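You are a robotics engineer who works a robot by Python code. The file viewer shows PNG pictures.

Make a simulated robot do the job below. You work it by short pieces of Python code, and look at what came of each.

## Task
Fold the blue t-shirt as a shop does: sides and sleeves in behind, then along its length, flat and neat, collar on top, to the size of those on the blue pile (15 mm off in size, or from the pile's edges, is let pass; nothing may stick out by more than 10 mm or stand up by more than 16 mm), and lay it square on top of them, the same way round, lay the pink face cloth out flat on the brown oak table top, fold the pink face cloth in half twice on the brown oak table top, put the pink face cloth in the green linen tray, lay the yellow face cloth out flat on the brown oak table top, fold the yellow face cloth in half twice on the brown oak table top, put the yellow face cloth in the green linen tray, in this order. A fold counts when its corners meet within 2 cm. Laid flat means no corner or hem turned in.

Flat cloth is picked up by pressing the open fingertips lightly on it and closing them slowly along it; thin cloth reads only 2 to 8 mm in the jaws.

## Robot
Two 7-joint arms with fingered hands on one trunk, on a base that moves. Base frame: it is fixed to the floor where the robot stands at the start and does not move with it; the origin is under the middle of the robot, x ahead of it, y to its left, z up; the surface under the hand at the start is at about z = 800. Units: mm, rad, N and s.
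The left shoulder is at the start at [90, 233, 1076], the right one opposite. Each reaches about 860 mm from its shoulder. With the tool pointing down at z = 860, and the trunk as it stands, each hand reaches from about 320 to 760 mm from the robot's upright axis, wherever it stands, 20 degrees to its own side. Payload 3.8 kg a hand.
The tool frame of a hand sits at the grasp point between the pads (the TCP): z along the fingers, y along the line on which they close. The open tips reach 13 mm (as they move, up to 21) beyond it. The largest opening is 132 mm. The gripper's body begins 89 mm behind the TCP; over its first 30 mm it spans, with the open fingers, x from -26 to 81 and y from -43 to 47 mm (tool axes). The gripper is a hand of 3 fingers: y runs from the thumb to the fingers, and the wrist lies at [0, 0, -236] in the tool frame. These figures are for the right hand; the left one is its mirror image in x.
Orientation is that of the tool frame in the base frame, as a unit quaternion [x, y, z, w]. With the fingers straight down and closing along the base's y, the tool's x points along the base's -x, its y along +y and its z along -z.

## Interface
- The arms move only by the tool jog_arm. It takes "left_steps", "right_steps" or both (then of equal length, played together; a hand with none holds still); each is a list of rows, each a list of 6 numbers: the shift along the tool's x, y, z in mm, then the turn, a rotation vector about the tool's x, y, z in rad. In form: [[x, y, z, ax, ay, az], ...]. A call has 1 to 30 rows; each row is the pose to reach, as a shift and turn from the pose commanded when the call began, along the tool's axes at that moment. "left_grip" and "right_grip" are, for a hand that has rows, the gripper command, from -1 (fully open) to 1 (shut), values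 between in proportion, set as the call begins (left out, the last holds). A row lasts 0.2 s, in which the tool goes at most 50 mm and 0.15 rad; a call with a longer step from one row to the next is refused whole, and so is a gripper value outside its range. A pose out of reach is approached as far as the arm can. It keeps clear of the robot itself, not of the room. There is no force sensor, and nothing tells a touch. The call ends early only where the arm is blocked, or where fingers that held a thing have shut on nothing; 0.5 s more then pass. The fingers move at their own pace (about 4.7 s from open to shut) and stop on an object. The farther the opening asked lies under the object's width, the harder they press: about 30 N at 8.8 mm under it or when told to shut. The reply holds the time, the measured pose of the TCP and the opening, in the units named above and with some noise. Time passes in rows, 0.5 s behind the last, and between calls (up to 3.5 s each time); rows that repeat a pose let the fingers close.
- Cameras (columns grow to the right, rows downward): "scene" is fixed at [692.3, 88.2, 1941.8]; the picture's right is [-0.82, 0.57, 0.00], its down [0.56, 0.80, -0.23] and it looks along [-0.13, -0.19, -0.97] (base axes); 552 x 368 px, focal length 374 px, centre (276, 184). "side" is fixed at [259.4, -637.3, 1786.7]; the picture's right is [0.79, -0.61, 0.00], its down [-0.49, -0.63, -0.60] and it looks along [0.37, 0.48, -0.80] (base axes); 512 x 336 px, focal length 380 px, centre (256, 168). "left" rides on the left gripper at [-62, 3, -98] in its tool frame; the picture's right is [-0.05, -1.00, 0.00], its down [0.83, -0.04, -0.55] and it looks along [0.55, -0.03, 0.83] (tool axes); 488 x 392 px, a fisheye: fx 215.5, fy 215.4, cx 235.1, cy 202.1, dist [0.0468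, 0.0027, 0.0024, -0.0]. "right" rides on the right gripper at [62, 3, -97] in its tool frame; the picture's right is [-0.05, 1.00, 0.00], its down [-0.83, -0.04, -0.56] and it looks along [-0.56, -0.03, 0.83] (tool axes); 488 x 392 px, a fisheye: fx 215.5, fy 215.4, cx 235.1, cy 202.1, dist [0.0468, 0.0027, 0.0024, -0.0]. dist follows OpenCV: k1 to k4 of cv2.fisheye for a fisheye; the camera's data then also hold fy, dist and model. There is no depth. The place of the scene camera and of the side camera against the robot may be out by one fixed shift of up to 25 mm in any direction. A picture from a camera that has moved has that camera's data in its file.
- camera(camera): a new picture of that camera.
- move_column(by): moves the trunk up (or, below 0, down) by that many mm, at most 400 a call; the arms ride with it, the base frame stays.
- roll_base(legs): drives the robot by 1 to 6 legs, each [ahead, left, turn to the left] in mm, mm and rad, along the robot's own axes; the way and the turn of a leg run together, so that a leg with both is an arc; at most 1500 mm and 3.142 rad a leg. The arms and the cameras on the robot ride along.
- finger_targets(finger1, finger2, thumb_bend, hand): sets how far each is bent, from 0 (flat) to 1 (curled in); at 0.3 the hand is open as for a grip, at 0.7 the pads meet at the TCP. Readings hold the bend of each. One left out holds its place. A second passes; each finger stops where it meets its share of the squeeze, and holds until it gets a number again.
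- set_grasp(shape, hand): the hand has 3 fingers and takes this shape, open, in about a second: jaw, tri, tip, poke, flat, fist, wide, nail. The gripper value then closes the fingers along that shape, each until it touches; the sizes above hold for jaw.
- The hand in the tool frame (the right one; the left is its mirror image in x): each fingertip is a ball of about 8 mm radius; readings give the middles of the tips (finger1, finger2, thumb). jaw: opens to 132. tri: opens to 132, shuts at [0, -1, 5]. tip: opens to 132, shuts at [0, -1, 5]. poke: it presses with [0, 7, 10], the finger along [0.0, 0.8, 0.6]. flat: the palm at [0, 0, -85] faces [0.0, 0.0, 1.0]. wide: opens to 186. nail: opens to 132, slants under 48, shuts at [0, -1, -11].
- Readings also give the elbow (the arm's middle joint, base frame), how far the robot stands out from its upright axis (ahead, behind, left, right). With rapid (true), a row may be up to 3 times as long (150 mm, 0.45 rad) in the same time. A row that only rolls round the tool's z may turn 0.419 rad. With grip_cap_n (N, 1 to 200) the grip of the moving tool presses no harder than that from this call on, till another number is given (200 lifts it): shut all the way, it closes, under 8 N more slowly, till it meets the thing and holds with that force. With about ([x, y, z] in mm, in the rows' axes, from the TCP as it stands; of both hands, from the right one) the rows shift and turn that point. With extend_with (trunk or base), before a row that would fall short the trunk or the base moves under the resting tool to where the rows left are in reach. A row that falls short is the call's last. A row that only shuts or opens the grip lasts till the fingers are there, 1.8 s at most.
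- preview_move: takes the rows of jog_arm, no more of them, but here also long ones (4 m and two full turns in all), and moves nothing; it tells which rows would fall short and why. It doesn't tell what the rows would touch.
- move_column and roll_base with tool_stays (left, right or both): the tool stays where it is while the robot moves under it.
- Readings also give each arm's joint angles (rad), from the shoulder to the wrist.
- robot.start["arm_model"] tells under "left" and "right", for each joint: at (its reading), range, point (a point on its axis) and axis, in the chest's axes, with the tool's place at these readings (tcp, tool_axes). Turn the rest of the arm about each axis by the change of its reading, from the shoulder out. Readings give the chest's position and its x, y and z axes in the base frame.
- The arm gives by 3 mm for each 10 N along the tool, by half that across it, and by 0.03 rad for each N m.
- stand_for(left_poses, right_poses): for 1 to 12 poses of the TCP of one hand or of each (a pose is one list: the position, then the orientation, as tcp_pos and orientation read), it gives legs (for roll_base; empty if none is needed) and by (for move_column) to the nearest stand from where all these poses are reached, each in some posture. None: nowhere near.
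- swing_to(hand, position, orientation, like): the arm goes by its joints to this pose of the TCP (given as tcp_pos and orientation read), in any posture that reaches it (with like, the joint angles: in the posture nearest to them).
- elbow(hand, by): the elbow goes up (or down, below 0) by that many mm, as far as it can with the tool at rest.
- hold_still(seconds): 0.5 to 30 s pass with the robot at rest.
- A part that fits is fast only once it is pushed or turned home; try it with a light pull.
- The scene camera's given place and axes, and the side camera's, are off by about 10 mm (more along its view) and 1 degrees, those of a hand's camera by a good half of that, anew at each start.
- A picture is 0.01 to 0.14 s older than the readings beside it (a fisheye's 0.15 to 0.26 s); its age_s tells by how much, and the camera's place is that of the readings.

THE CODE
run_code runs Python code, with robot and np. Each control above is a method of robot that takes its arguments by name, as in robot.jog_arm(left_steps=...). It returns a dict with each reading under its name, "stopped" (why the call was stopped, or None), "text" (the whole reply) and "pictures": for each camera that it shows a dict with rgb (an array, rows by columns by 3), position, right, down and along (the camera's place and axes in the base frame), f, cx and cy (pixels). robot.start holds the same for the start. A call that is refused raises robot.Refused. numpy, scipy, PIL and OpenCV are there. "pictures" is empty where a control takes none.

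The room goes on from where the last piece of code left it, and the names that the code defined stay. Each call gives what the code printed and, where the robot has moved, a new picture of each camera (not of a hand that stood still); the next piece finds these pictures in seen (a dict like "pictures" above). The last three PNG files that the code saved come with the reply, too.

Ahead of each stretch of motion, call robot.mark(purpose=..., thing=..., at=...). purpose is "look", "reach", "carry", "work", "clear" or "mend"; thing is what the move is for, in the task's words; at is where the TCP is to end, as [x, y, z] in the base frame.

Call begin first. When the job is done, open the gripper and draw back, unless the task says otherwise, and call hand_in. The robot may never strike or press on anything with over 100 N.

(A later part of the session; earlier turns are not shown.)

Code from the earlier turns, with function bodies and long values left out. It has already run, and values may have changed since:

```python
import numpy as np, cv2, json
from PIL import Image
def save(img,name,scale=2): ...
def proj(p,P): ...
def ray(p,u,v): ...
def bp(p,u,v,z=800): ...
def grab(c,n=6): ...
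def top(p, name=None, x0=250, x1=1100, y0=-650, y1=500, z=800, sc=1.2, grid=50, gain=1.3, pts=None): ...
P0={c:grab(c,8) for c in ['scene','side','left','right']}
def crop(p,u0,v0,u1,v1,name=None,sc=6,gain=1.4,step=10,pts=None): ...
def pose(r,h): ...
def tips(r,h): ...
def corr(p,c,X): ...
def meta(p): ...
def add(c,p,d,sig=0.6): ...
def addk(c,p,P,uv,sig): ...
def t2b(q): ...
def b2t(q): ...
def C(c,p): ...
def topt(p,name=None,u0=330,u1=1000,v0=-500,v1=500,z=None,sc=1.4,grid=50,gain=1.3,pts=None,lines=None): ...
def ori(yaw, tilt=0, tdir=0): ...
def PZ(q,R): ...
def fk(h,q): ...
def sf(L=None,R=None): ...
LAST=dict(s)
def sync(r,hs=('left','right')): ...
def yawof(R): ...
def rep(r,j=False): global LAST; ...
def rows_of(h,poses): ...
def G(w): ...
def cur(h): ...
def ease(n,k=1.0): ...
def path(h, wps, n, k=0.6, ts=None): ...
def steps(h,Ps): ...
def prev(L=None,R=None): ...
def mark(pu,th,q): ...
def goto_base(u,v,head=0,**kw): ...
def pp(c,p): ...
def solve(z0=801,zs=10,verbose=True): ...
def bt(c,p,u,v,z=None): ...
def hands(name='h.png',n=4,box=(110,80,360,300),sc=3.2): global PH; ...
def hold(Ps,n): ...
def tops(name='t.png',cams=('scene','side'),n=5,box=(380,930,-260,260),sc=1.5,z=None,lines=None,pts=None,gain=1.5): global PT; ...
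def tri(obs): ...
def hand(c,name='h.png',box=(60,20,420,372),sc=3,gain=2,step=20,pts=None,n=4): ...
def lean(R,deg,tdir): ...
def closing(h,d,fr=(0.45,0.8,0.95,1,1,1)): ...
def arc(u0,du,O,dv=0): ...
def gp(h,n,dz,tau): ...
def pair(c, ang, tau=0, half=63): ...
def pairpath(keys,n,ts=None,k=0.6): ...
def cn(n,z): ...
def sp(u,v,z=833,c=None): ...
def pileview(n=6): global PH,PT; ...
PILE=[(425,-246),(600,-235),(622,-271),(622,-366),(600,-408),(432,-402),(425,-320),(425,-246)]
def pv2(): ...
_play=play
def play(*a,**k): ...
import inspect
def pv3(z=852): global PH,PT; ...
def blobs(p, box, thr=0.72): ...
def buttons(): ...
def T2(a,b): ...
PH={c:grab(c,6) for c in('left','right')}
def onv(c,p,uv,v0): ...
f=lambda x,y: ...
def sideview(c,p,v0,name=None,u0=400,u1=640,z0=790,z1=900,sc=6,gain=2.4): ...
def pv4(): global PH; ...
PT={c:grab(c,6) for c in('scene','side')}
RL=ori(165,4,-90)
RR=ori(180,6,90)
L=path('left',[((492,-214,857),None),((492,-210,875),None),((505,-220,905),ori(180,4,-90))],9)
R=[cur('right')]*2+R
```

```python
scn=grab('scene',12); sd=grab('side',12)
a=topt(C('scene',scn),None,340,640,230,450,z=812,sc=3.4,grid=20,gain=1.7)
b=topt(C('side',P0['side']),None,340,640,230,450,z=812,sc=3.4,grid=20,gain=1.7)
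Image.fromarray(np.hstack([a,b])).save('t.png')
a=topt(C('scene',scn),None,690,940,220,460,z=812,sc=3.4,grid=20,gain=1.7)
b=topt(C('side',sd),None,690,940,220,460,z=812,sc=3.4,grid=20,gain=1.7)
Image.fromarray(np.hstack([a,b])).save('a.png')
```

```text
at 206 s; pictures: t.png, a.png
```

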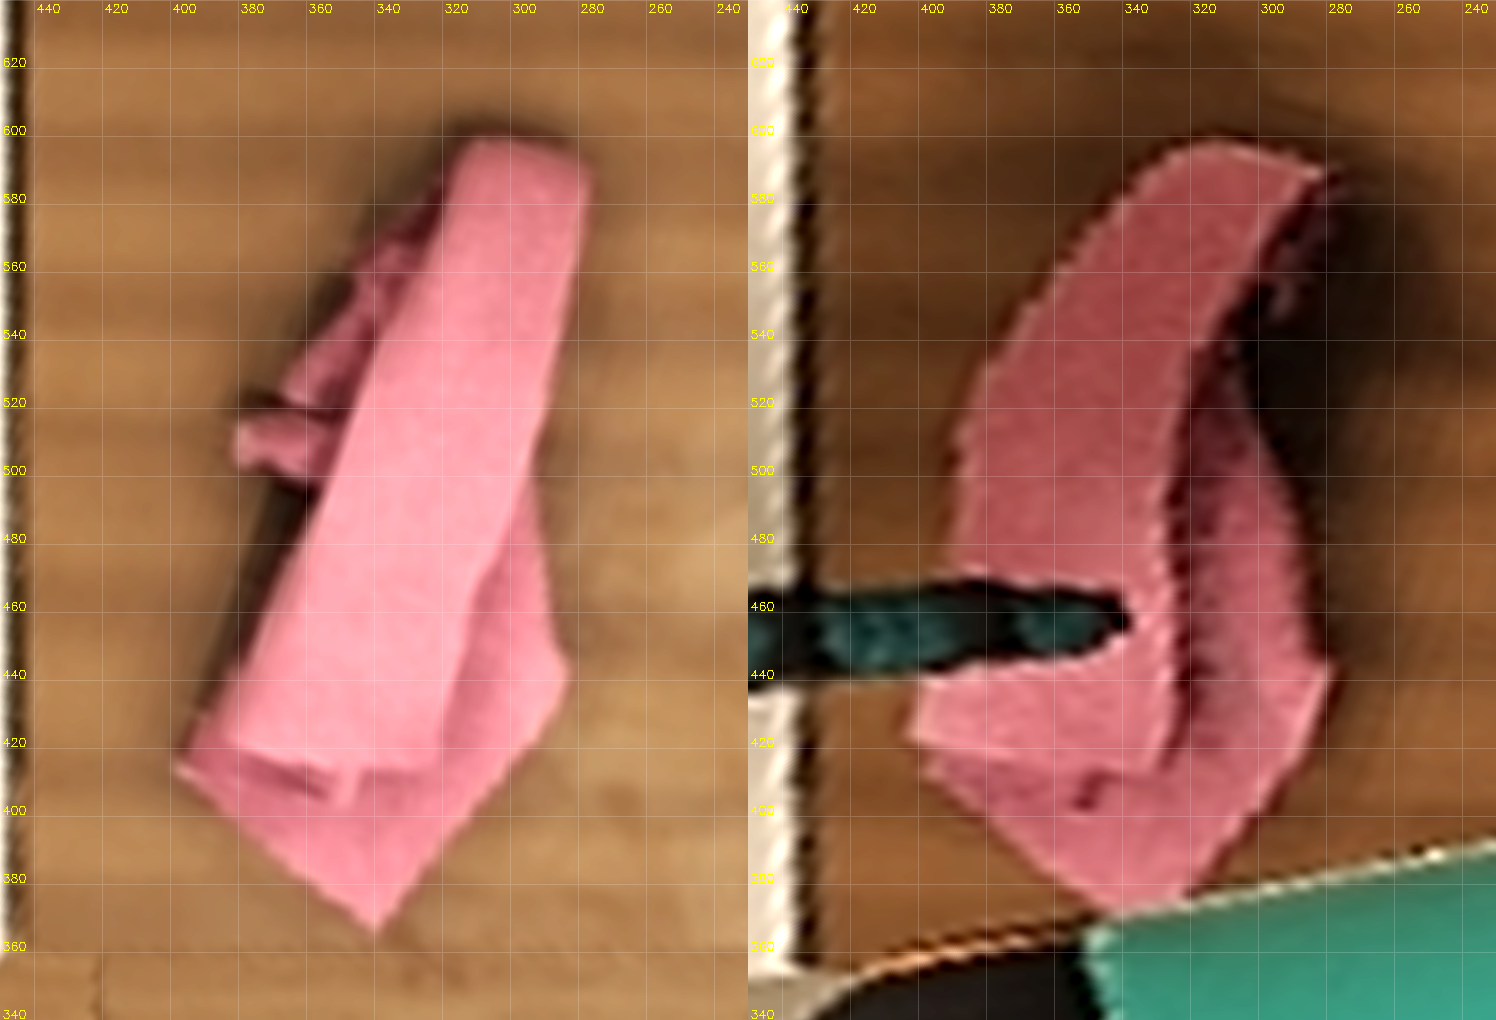

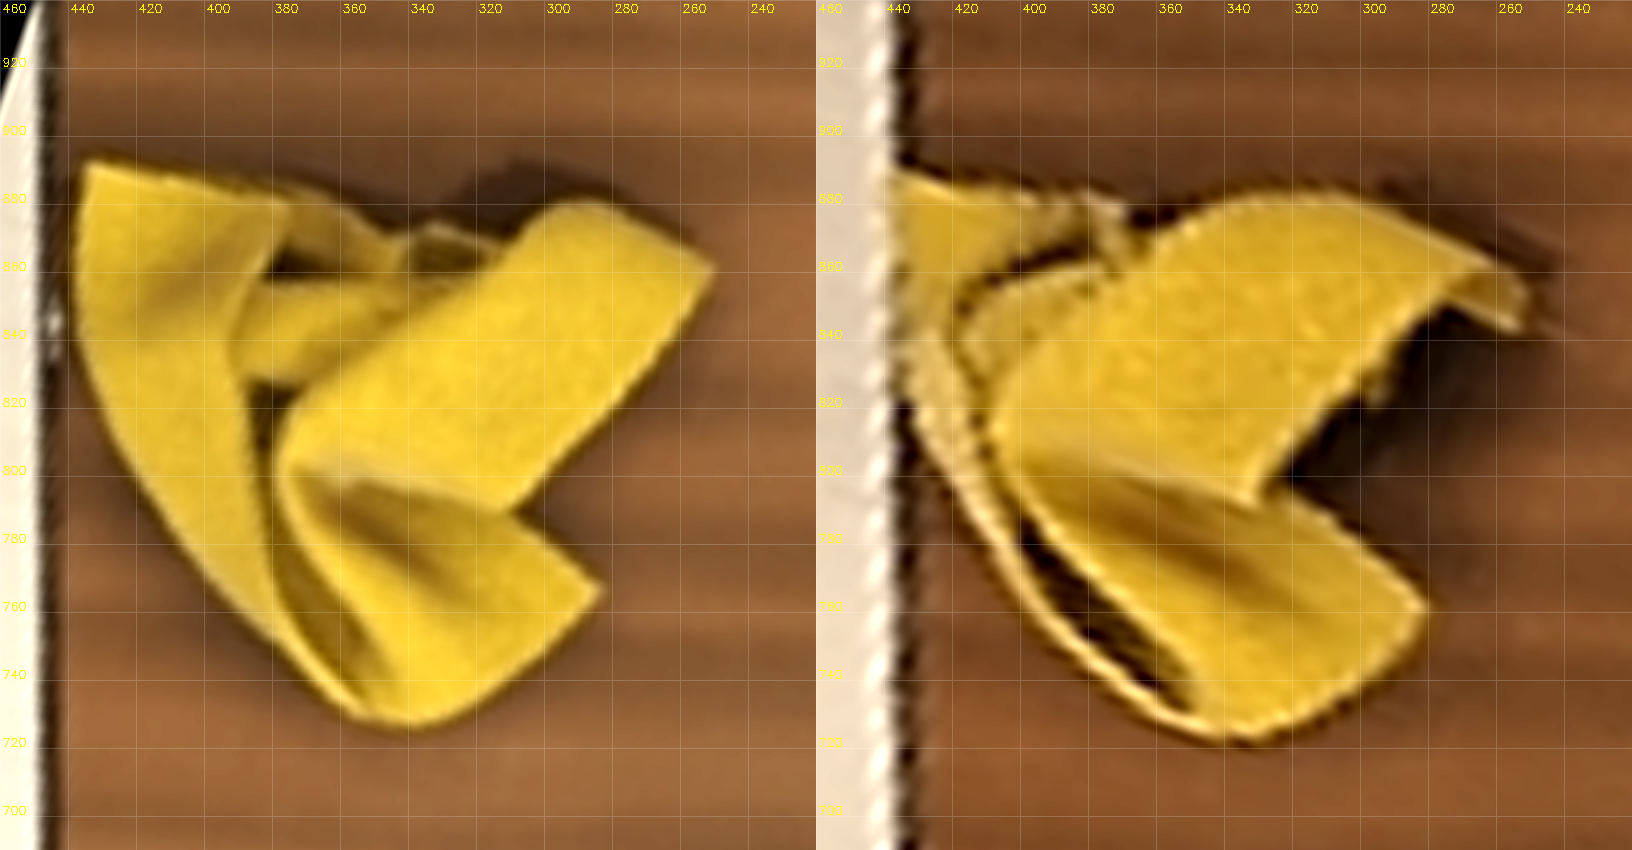

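```python
mark('reach','pink face cloth',(385,340,870))
r=goto_base(100,100)
PT={c:grab(c,8) for c in('scene','side')}
Image.fromarray(np.hstack([topt(C(c,PT[c]),None,400,660,-440,-200,z=860,sc=3.4,grid=20,gain=2.3,lines=[PILE]) for c in('side','scene')])).save('a.png')
hand('left',box=(40,0,440,300),sc=3,gain=1.8)
```

```text
left uvz [493.8 174.2 905.3] err [0. 0. 0.] rot err 0.000 yaw -178.7 w 22.2 tips y [ 19.7  20.1 -20.6] z [5.7 6.7 4.4]
   q [2.37, 1.07, -1.63, 2.14, -1.25, 1.26, 1.5] elbow [ 438.2  476.4 1204.9]
right uvz [512.2  -0.6 914.7] err [0. 0. 0.] rot err 0.000 yaw -179.1 w 25.1 tips y [ 21.2  21.9 -22.5] z [5.1 5.1 4. ]
   q [1.9, 1.08, -1.05, 2.11, 1.75, -1.67, -1.66] elbow [ 462.9 -303.8 1101. ]
t 210.2 base [93.2 95.9] head 1.0 chest [ 136.    96.6 1067.4]
at 210 s; pictures: scene, right, left, side, a.png, h.png
```

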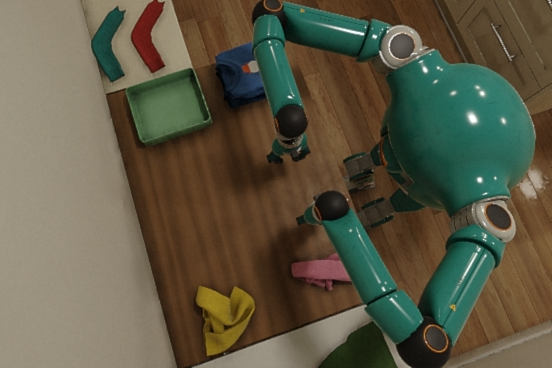

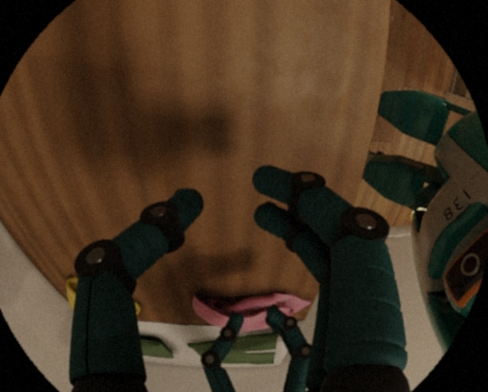

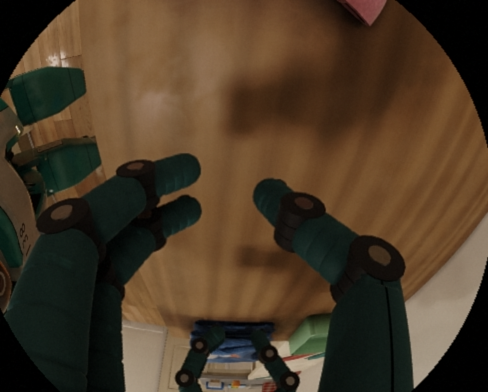

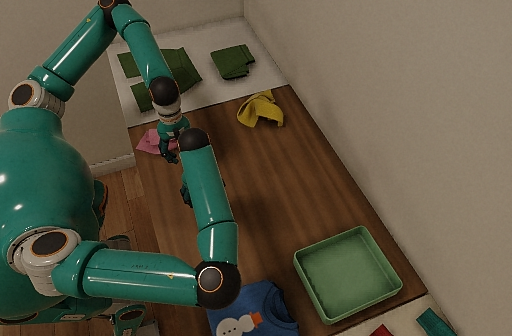

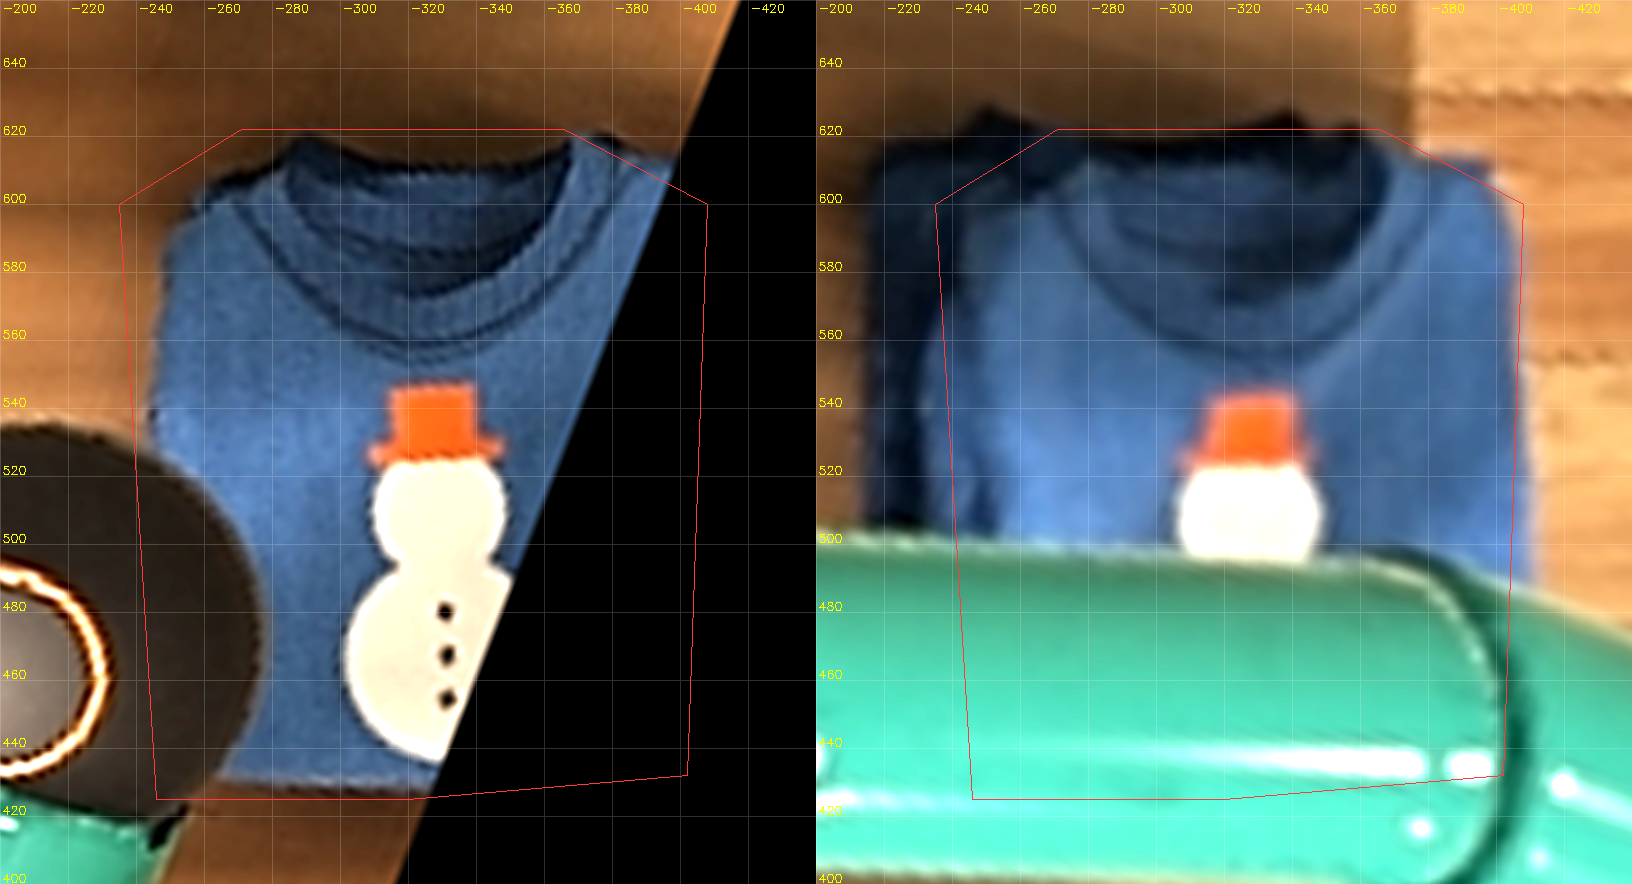

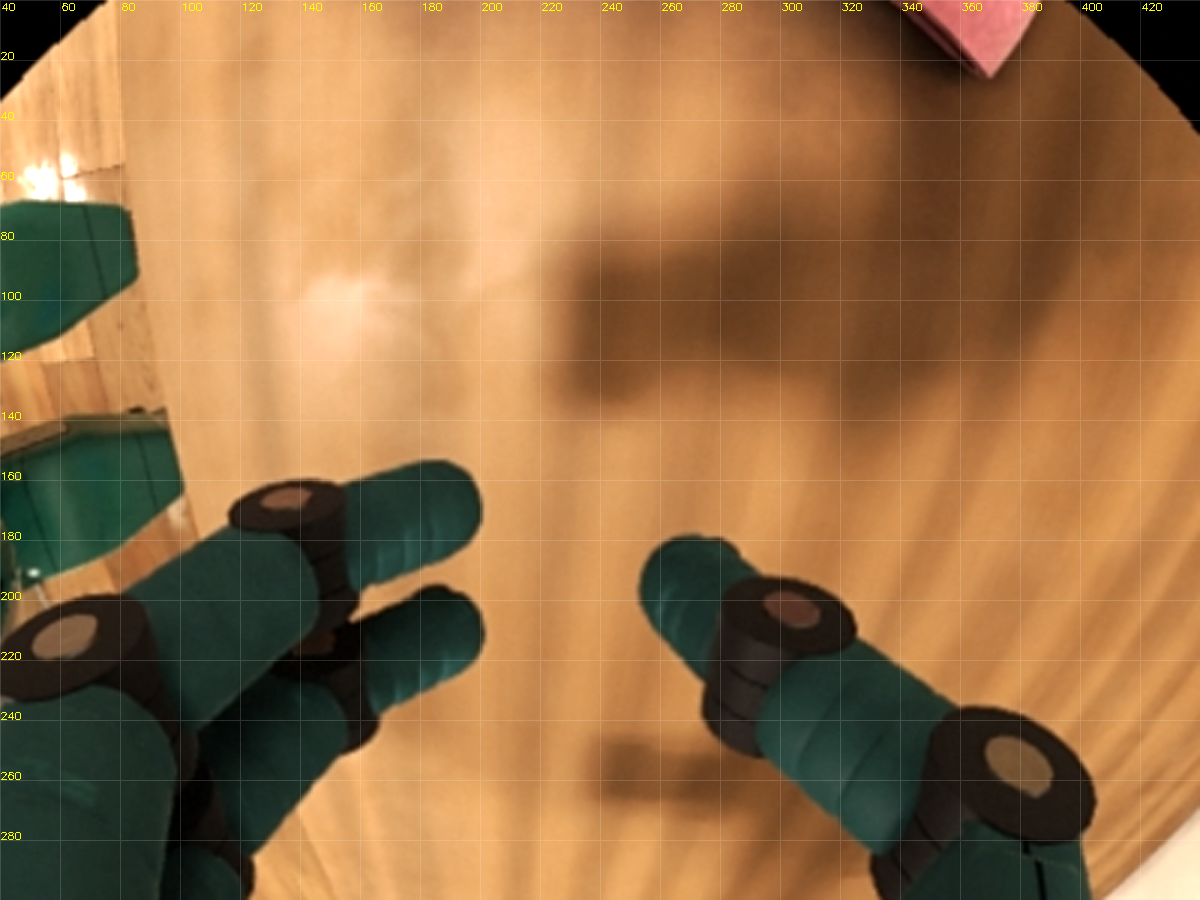

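```python
mark('reach','pink face cloth corner',(382,341,814))
RL=ori(187,0)
L=path('left',[((420,290,900),None),((383,340,848),RL)],10)
print(steps('left',L)); prev(L,None)
r=play(L,None,wl=26)
hand('left',box=(100,60,380,320),sc=3.4,gain=1.6)
Image.fromarray(topt(C('left',PH['left']),None,330,480,260,420,z=804,sc=5,grid=10,gain=1.6)).save('t.png')
```

```text
(np.float64(32.41814583285492), 0.04341254711906519)
left hand would fall short: row 7, 8, 9, 10 (row 7: joint 4, 6 at its end (1 is at the shoulder); short by 17.0 mm and 0.017 rad; the last pose is in reach with the trunk moved by 50.0 mm; with extend_with the robot looks for a place from which the rows are in reach)
left fingertips at the last pose, as now bent (base frame): [[444.0, 237.0, 842.0], [440.0, 213.0, 842.0], [482.0, 219.0, 843.0]]
left uvz [411.8 301.8 894.9] err [ 28.8 -38.2  46.9] rot err 0.093 yaw -177.2 w 23.8 tips y [ 21.   21.1 -22.2] z [5.8 5.8 4.7]
right uvz [512.1  -0.5 914.8] err [-0.   0.1  0.1] rot err 0.000 yaw -179.1 w 25.1 tips y [ 21.2  21.9 -22.5] z [5.1 5.1 4. ]
t 213.3 base [93.2 96. ] head 1.0 chest [ 136.2   96.7 1067. ]
at 213 s; pictures: scene, left, side, h.png, t.png
```

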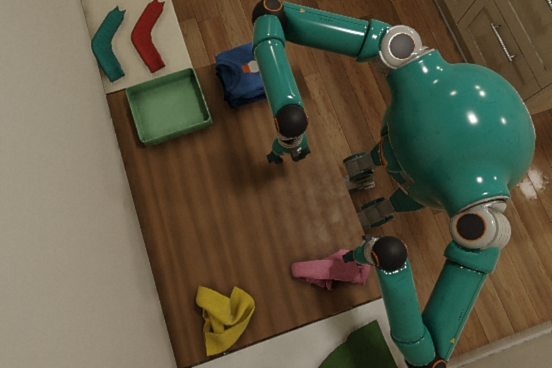

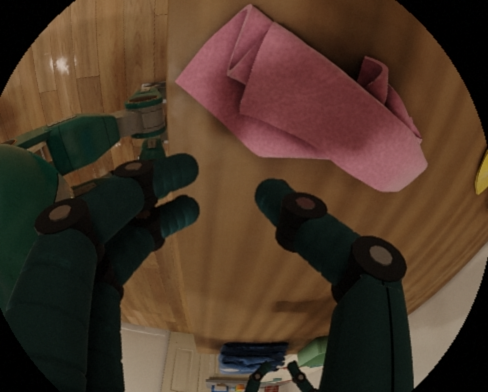

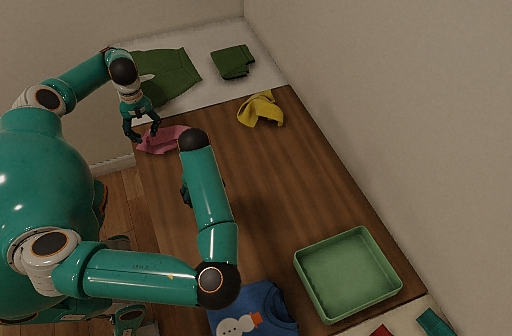

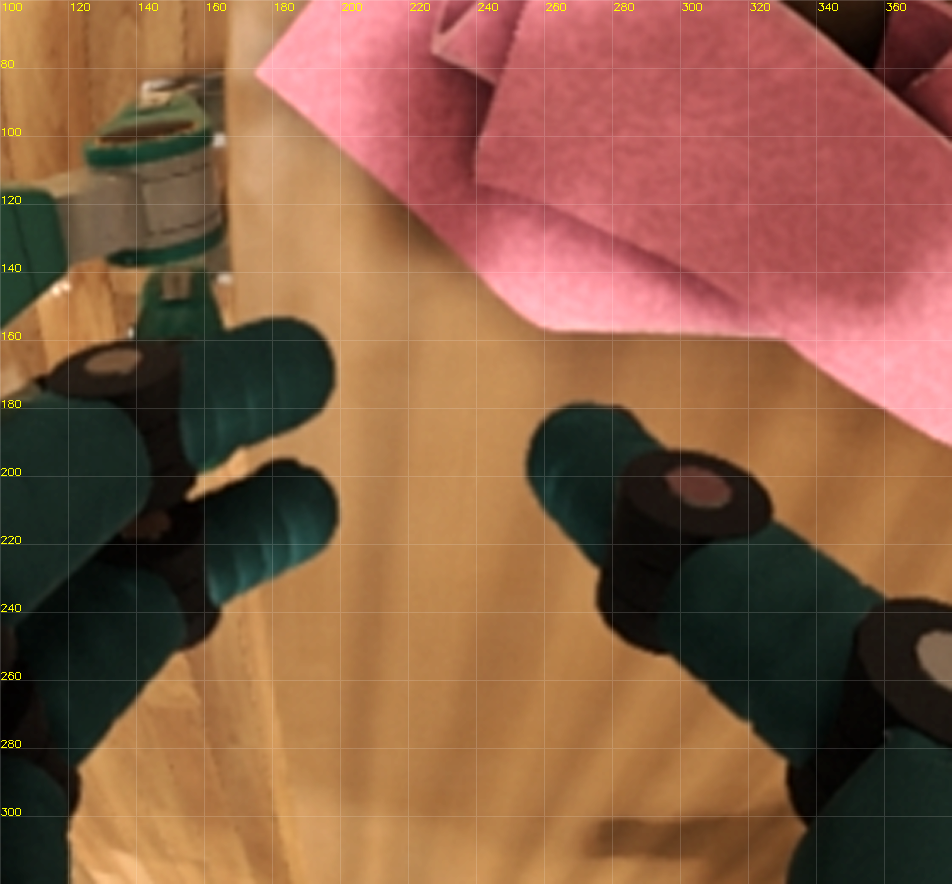

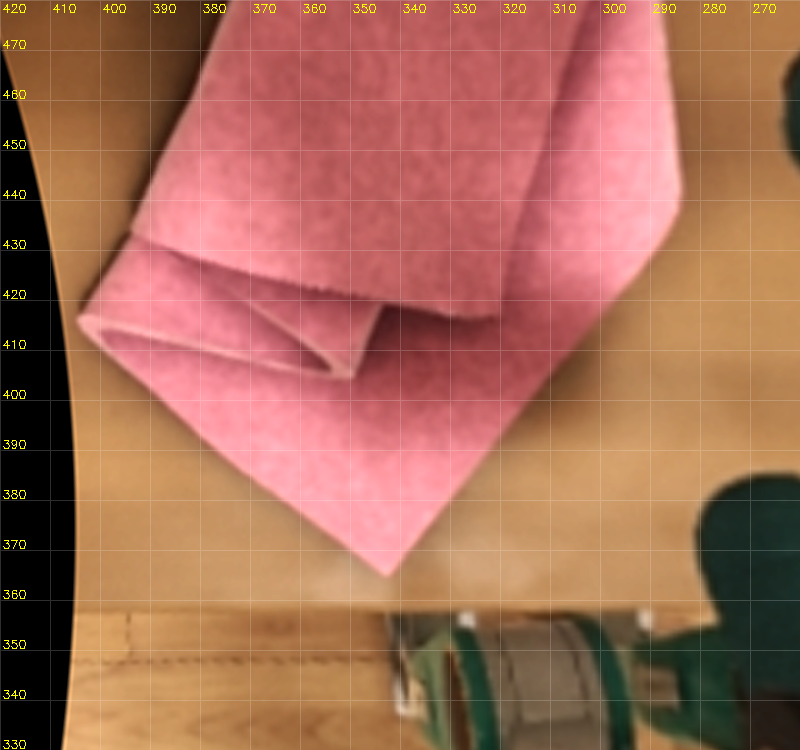

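```python
sync(r)
crop(PH['left'],160,0,440,200,'h.png',sc=5,gain=1.6,step=10)
print('cam',b2t(C('left',PH['left'])['position']))
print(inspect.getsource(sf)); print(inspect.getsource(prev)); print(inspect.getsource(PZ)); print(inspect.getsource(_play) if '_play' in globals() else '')
```

```text
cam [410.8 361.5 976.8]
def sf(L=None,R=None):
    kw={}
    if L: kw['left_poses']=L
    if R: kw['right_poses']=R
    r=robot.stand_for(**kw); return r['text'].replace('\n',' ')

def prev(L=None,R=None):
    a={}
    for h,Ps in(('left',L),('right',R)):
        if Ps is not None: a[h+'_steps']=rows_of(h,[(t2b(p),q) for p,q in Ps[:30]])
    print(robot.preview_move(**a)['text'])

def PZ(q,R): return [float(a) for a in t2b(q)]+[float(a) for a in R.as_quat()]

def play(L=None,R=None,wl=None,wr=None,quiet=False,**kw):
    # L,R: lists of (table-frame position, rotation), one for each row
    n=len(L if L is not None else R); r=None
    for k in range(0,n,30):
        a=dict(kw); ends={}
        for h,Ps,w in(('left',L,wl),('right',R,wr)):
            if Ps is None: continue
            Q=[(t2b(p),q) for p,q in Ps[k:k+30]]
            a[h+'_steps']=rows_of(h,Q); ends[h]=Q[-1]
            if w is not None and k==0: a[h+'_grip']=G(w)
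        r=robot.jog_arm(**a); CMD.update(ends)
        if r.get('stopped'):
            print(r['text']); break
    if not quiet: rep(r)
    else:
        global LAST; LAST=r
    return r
at 213 s; pictures: h.png
```

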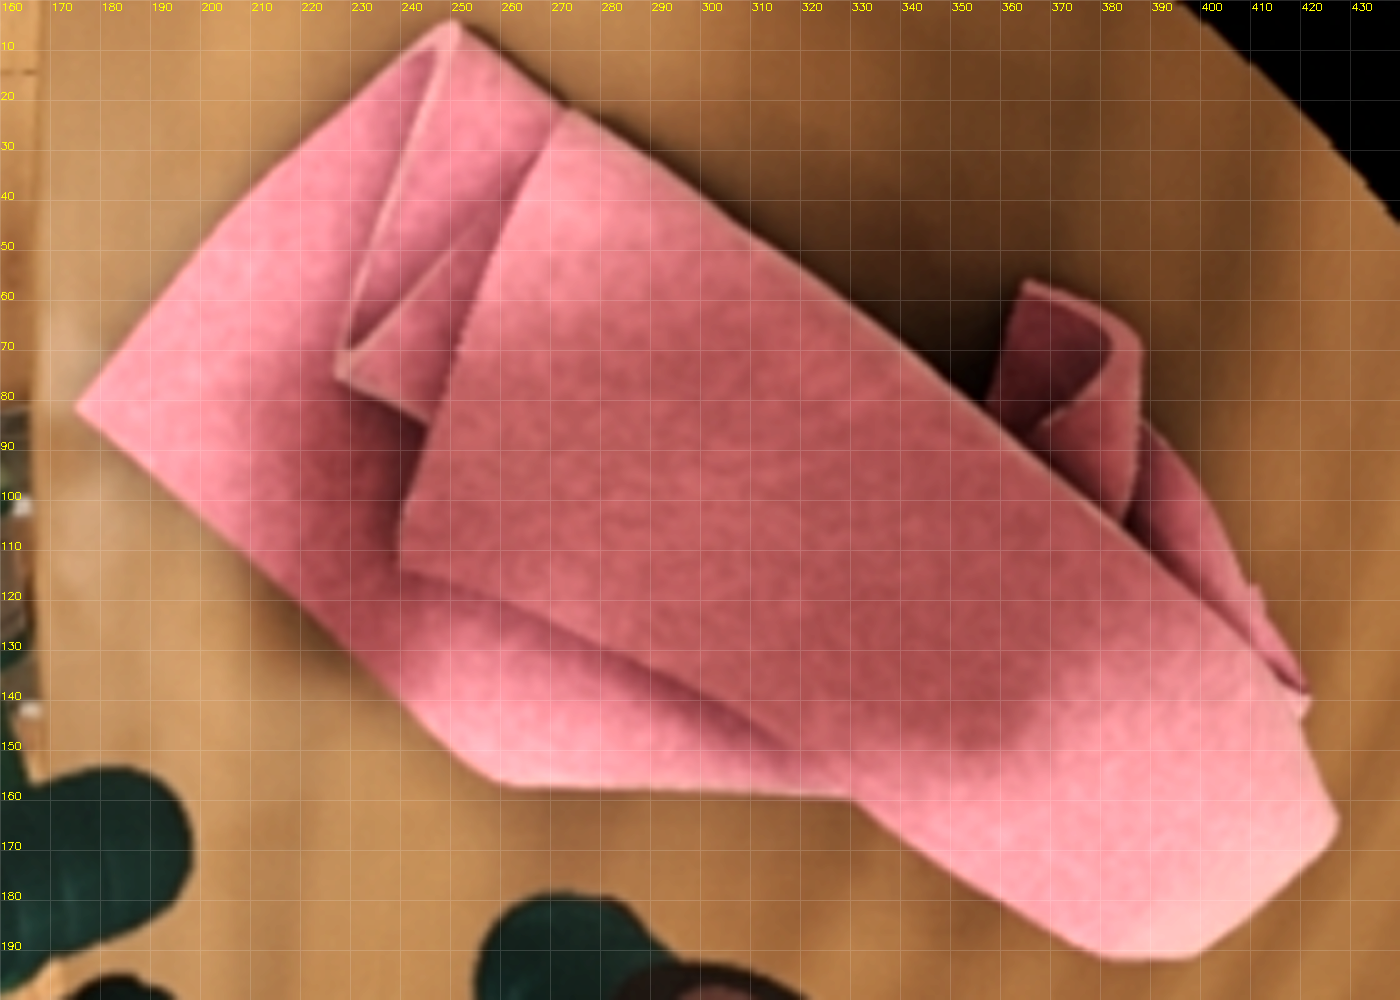

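```python
def ok(L=None,R=None):
    a={}
    for h,Ps in(('left',L),('right',R)):
        if Ps is not None:
            s_=steps(h,Ps)
            if s_[0]>49.5 or s_[1]>0.148: print('step',h,s_)
            a[h+'_steps']=rows_of(h,[(t2b(p),q) for p,q in (Ps if len(Ps)<=30 else [Ps[int(i)] for i in np.linspace(0,len(Ps)-1,30)])])
    t=robot.preview_move(**a)['text']
    if 'short' in t: print(t); return False
    return True
def go(L=None,R=None,**k):
    if ok(L,R): return play(L,R,**k)
    raise RuntimeError('out of reach')
print(sf(L=[PZ((428,332,822),ori(35,25,35)),PZ((480,430,985),ori(180))],R=[PZ((382,343,812),ori(187))]))
print(robot.start['arm_model']['left'])
```

```text
legs: [[0.0, 150.0, 0.0]] by: 0.0
{'at': [2.3068, 1.0931, -1.33745, 1.7394, -1.18647, 1.71077, -0.38223], 'range': [[-1.15192, 2.96706], [-0.40143, 2.56563], [-2.56563, 2.56563], [0.03491, 2.51327], [-2.86234, 2.86234], [-2.00713, 2.00713], [-3.00197, 3.00197]], 'point': [[20.0, 173.9, 0.0], [35.1, 232.8, 32.6], [85.4, 285.2, 96.5], [213.4, 382.6, 257.6], [255.7, 306.6, 306.4], [309.6, 120.6, 365.1], [335.0, 120.9, 316.3]], 'axis': [[0.0, -0.9553, -0.2955], [-0.6713, -0.219, 0.7081], [-0.5201, -0.5415, -0.6605], [0.7752, 0.0254, -0.6312], [-0.2662, 0.9193, -0.29], [0.8217, 0.3737, 0.4303], [-0.4618, -0.0057, 0.887]], 'slides': [False, False, False, False, False, False, False], 'tcp': [418.7, 122.0, 155.5], 'tool_axes': [[-0.887, -0.0008, -0.4618], [-0.0033, 1.0, 0.0048], [0.4618, 0.0057, -0.887]]}
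at 213 s; pictures: scene, side
```

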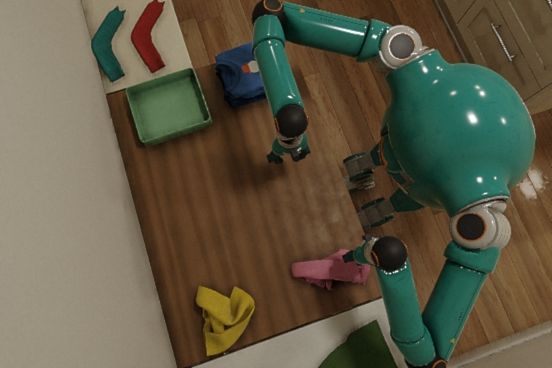

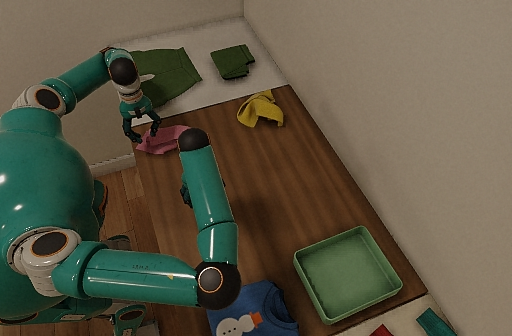

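```python
print({k:v for k,v in LAST.items() if 'stands' in k or 'out' in k})
mark('reach','pink face cloth top corner',(428,332,822))
r=goto_base(35,240,tool_stays='left')
```

```text
{'left hand out of reach, approached as far as the arm can': 'row 7 (row 7: joint 4, 6 at its end (1 is at the shoulder); short by 17.0 mm and 0.017 rad)', "left joints allow a turn about the tool's z of": [4.538, -1.396], 'stands out': [480.0, 280.0, 550.0, 470.0]}
left uvz [412.  302.7 894.8] err [0. 0. 0.] rot err 0.000 yaw -176.9 w 23.8 tips y [ 21.   21.1 -22.2] z [5.8 5.8 4.7]
   q [1.61, 0.73, -0.7, 2.19, -1.58, 2.01, 1.76] elbow [418.2 578.8 988.1]
right uvz [452.6 136.7 914.4] err [0. 0. 0.] rot err 0.000 yaw -179.7 w 25.1 tips y [ 21.2  21.9 -22.5] z [5.1 5.1 4. ]
   q [1.9, 1.08, -1.04, 2.11, 1.75, -1.67, -1.66] elbow [ 399.8 -165.9 1100.1]
t 217.1 base [ 36.1 243.1] head 0.1 chest [  78.3  238.8 1067.5]
at 217 s; pictures: scene, right, side
```

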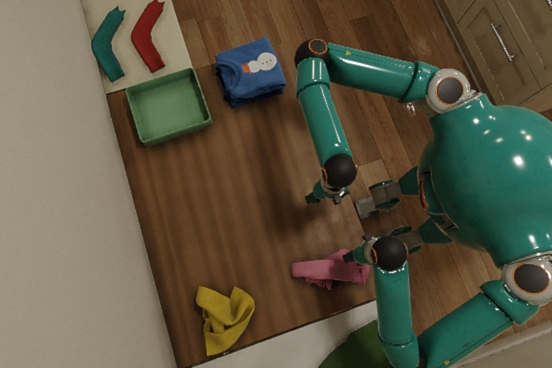

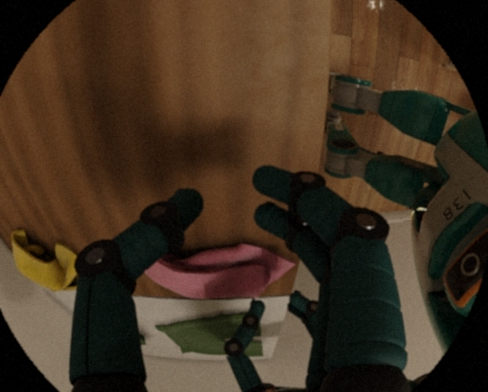

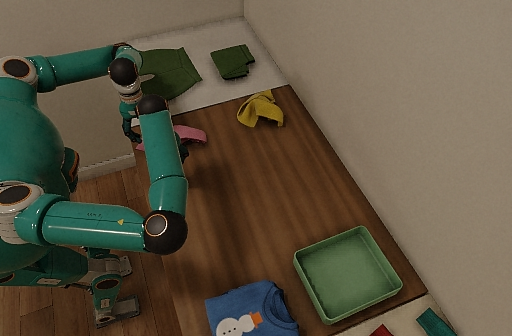

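```python
PT={c:grab(c,8) for c in('scene','side')}
Image.fromarray(np.hstack([topt(C(c,PT[c]),None,400,660,-440,-200,z=860,sc=3.4,grid=20,gain=2.3,lines=[PILE]) for c in('side','scene')])).save('a.png')
hand('right',box=(130,220,330,320),sc=7,gain=2.2,step=10,n=8)
RL=ori(35,25,35)
L=path('left',[((404,306,880),ori(110,8,35)),((408,316,850),RL)],20,ts=[0,1,2],k=0.4)
print(steps('left',L),ok(L))
print(ok(L[::2]+[L[-1]]+path(L[-1],[((424,328,822),RL)],4)))
```

```text
step left (np.float64(3.7500790096633443), 0.18635552427041205)
(np.float64(3.7500790096633443), 0.18635552427041205) True
step left (np.float64(11.888171479044576), 0.36419834774752824)
True
at 217 s; pictures: scene, side, a.png, h.png
```

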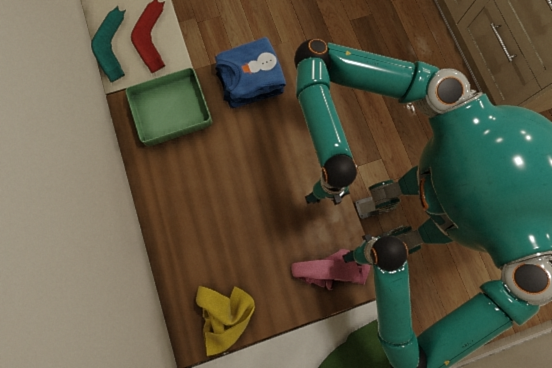

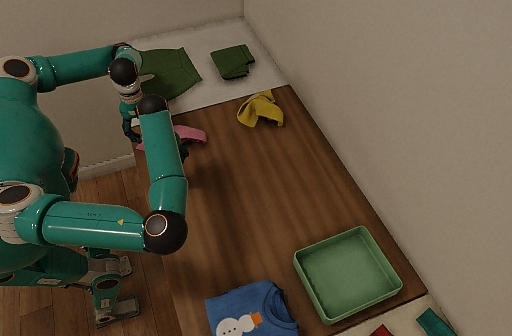

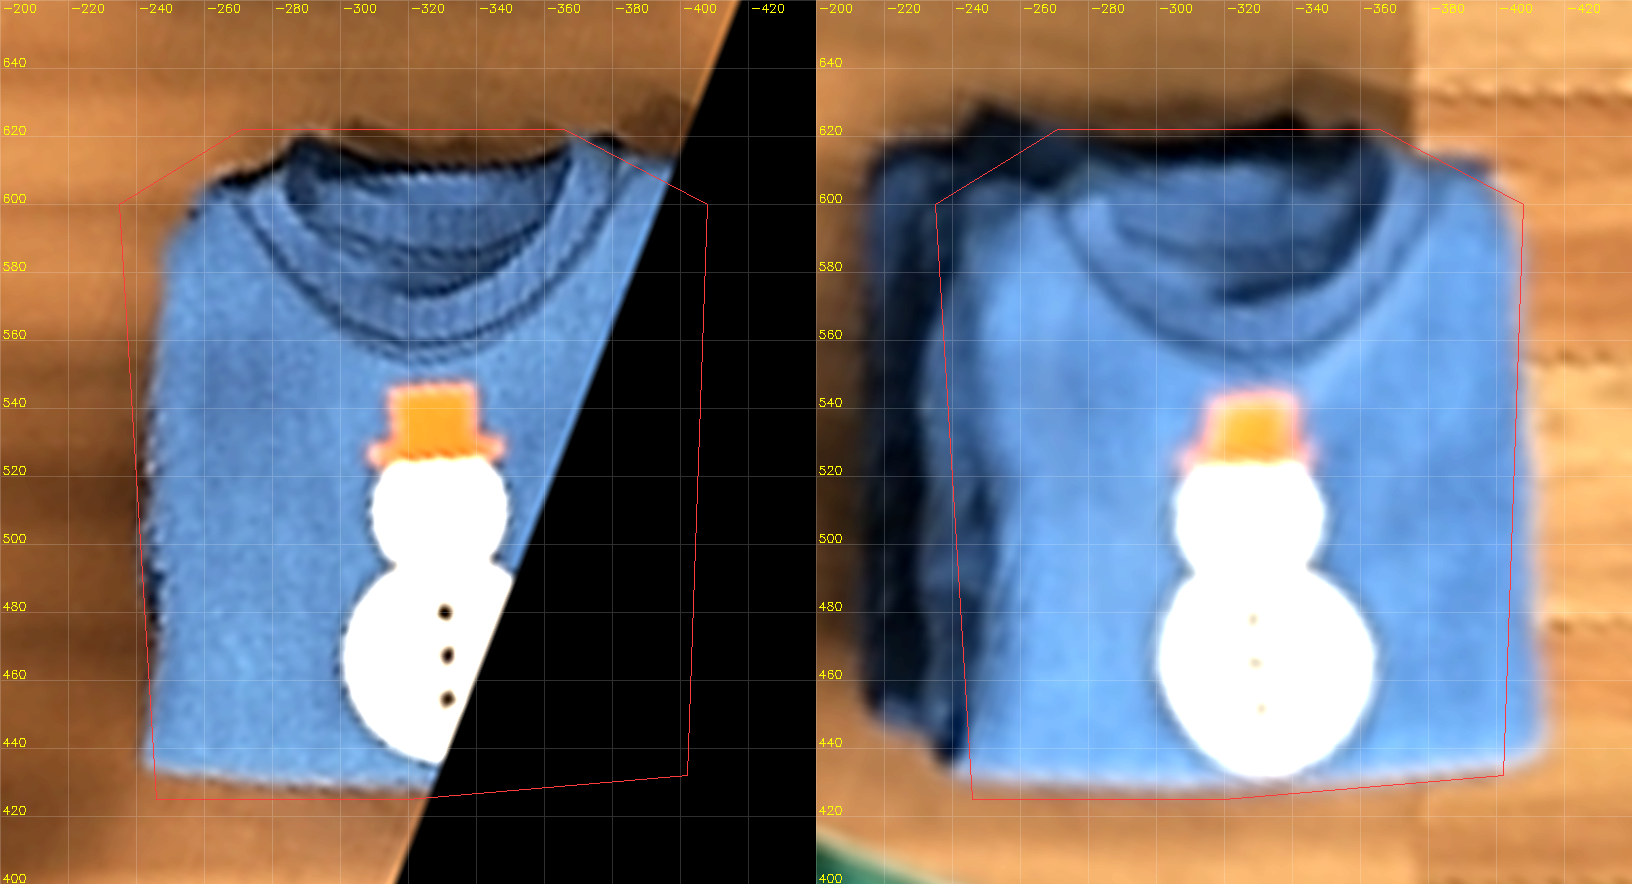

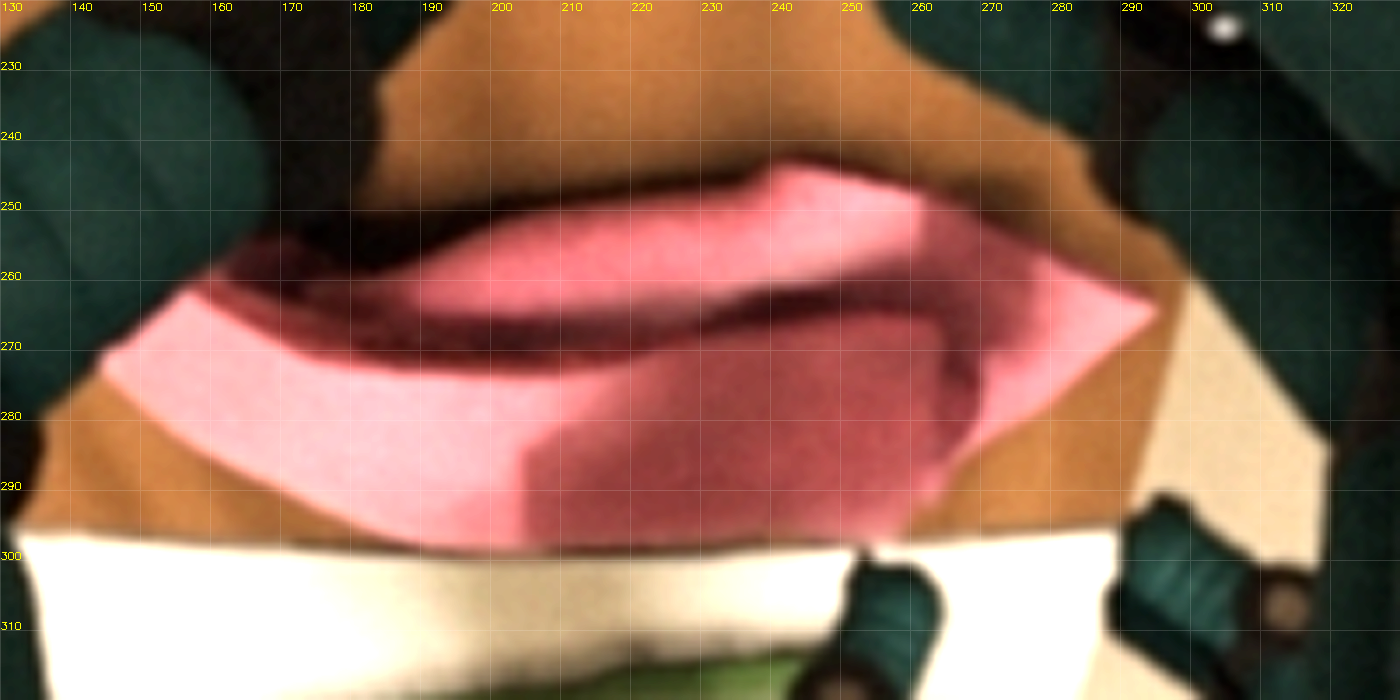

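```python
print('B',T2((240,114),(264.5,266)),'A',T2((175,81.5),(295.5,264.5)),'fold',T2((259,157),(242,243)))
for uv in((280,126),(300,139),(260,119)):
    print([np.round(bt('left',PH['left'],uv[0],uv[1],z),0).tolist() for z in(815,830)])
```

```text
B [415.9 323.4 819.1] A [364.5 342.9 806.3] fold [441.9 284.8 806. ]
[[449.0, 317.0, 815.0], [445.0, 321.0, 830.0]]
[[467.0, 309.0, 815.0], [462.0, 314.0, 830.0]]
[[432.0, 320.0, 815.0], [430.0, 324.0, 830.0]]
at 217 s; pictures: none, as the robot has not moved
```

```python
def tcp_for(R,w,which,pos):
    o=np.array([0,-(w/2+9),4.]) if which=='thumb' else np.array([0,w/2+8,5.])
    return np.array(pos,float)-b2t(R.apply(o))
def e_(a): return np.array([np.cos(np.radians(a)),np.sin(np.radians(a)),0])
RL=ori(36,11,36); B=np.array([416,323.4,0])
gB=tcp_for(RL,21,'thumb',B-10*e_(36)+[0,0,814.5]); print(gB)
mark('reach','pink face cloth top corner',gB)
L=path('left',[((414,314,876),ori(110,5,36)),(gB+[0,0,26],RL)],22,ts=[0,1,2],k=0.25)
r=go(L,None,wl=21)
hand('left',box=(120,90,340,290),sc=4.4,gain=1.7,pts=[proj(C('left',grab('left',1)),t2b([416,323.4,819]))])
```

```text
[422.8 328.3 822.1]
left uvz [421.9 327.9 847.7] err [-0.9 -0.4 -0.4] rot err 0.008 yaw 35.6 w 21.7 tips y [ 17.8  18.  -20.2] z [4.5 6.1 4. ]
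right uvz [452.2 136.8 914.6] err [-0.3  0.1  0.2] rot err 0.000 yaw -179.7 w 25.1 tips y [ 21.2  21.9 -22.5] z [5.1 5.1 4. ]
t 221.8 base [ 36.1 243.2] head 0.1 chest [  77.5  239.  1068.3]
at 222 s; pictures: scene, left, side, h.png
```

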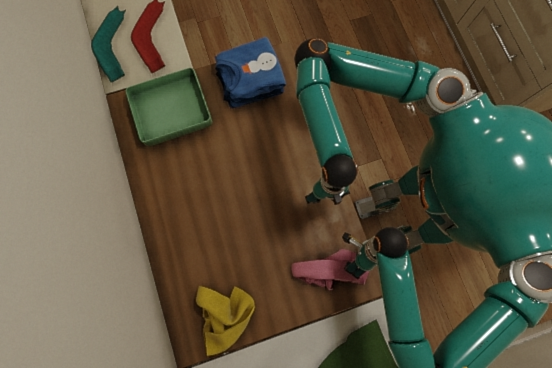

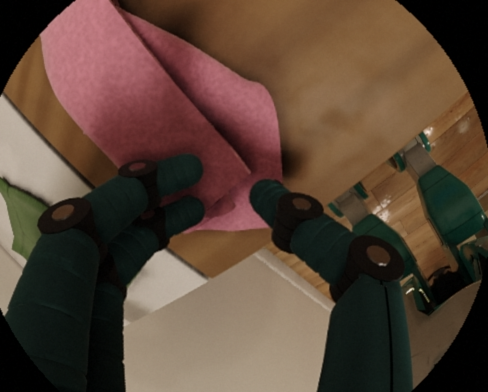

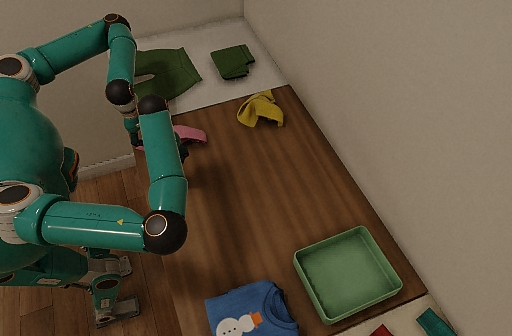

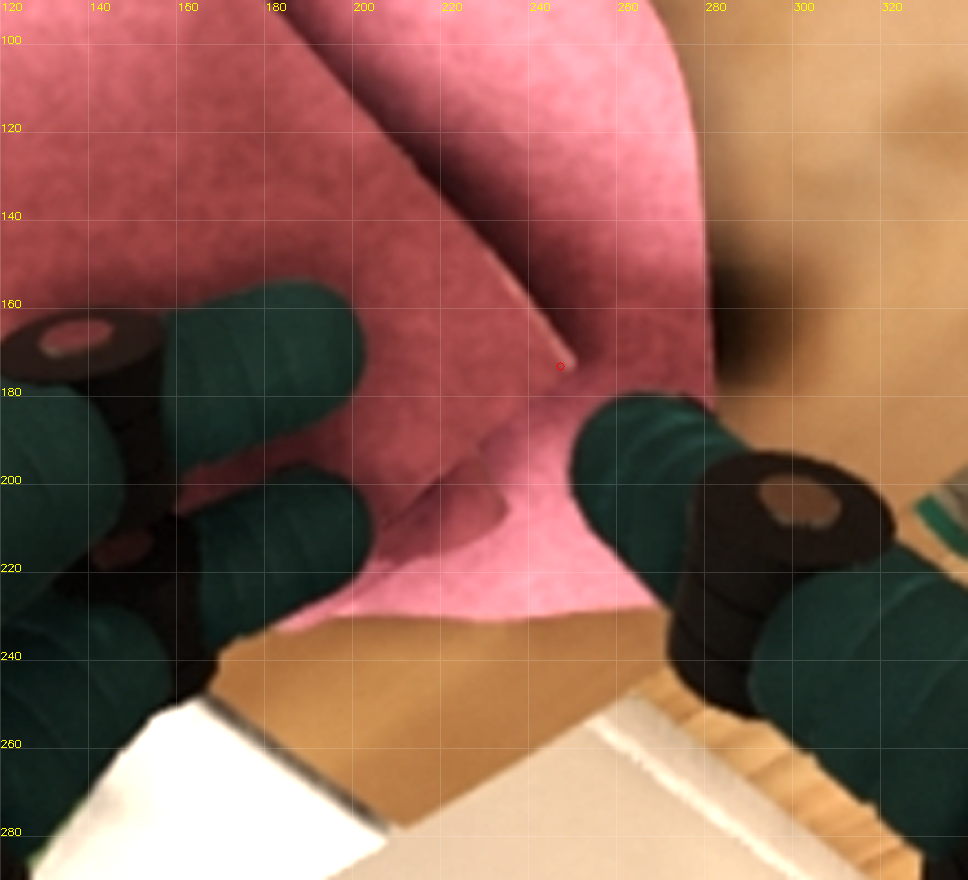

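```python
gB=gB-1.0*e_(36)
L=path('left',[(gB,RL)],5)
r=go(L,None)
hand('left',box=(120,90,340,290),sc=4.4,gain=1.7)
```

```text
left uvz [422.1 327.9 822.9] err [0.2 0.2 0.8] rot err 0.004 yaw 35.8 w 21.7 tips y [ 17.8  17.5 -20.2] z [4.5 4.6 4. ]
right uvz [452.1 136.8 914.6] err [-0.4  0.1  0.2] rot err 0.000 yaw -179.7 w 25.1 tips y [ 21.2  21.9 -22.5] z [5.1 5.1 4. ]
t 223.1 base [ 36.1 243.2] head 0.1 chest [  77.4  238.9 1068.3]
at 223 s; pictures: scene, left, side, h.png
```

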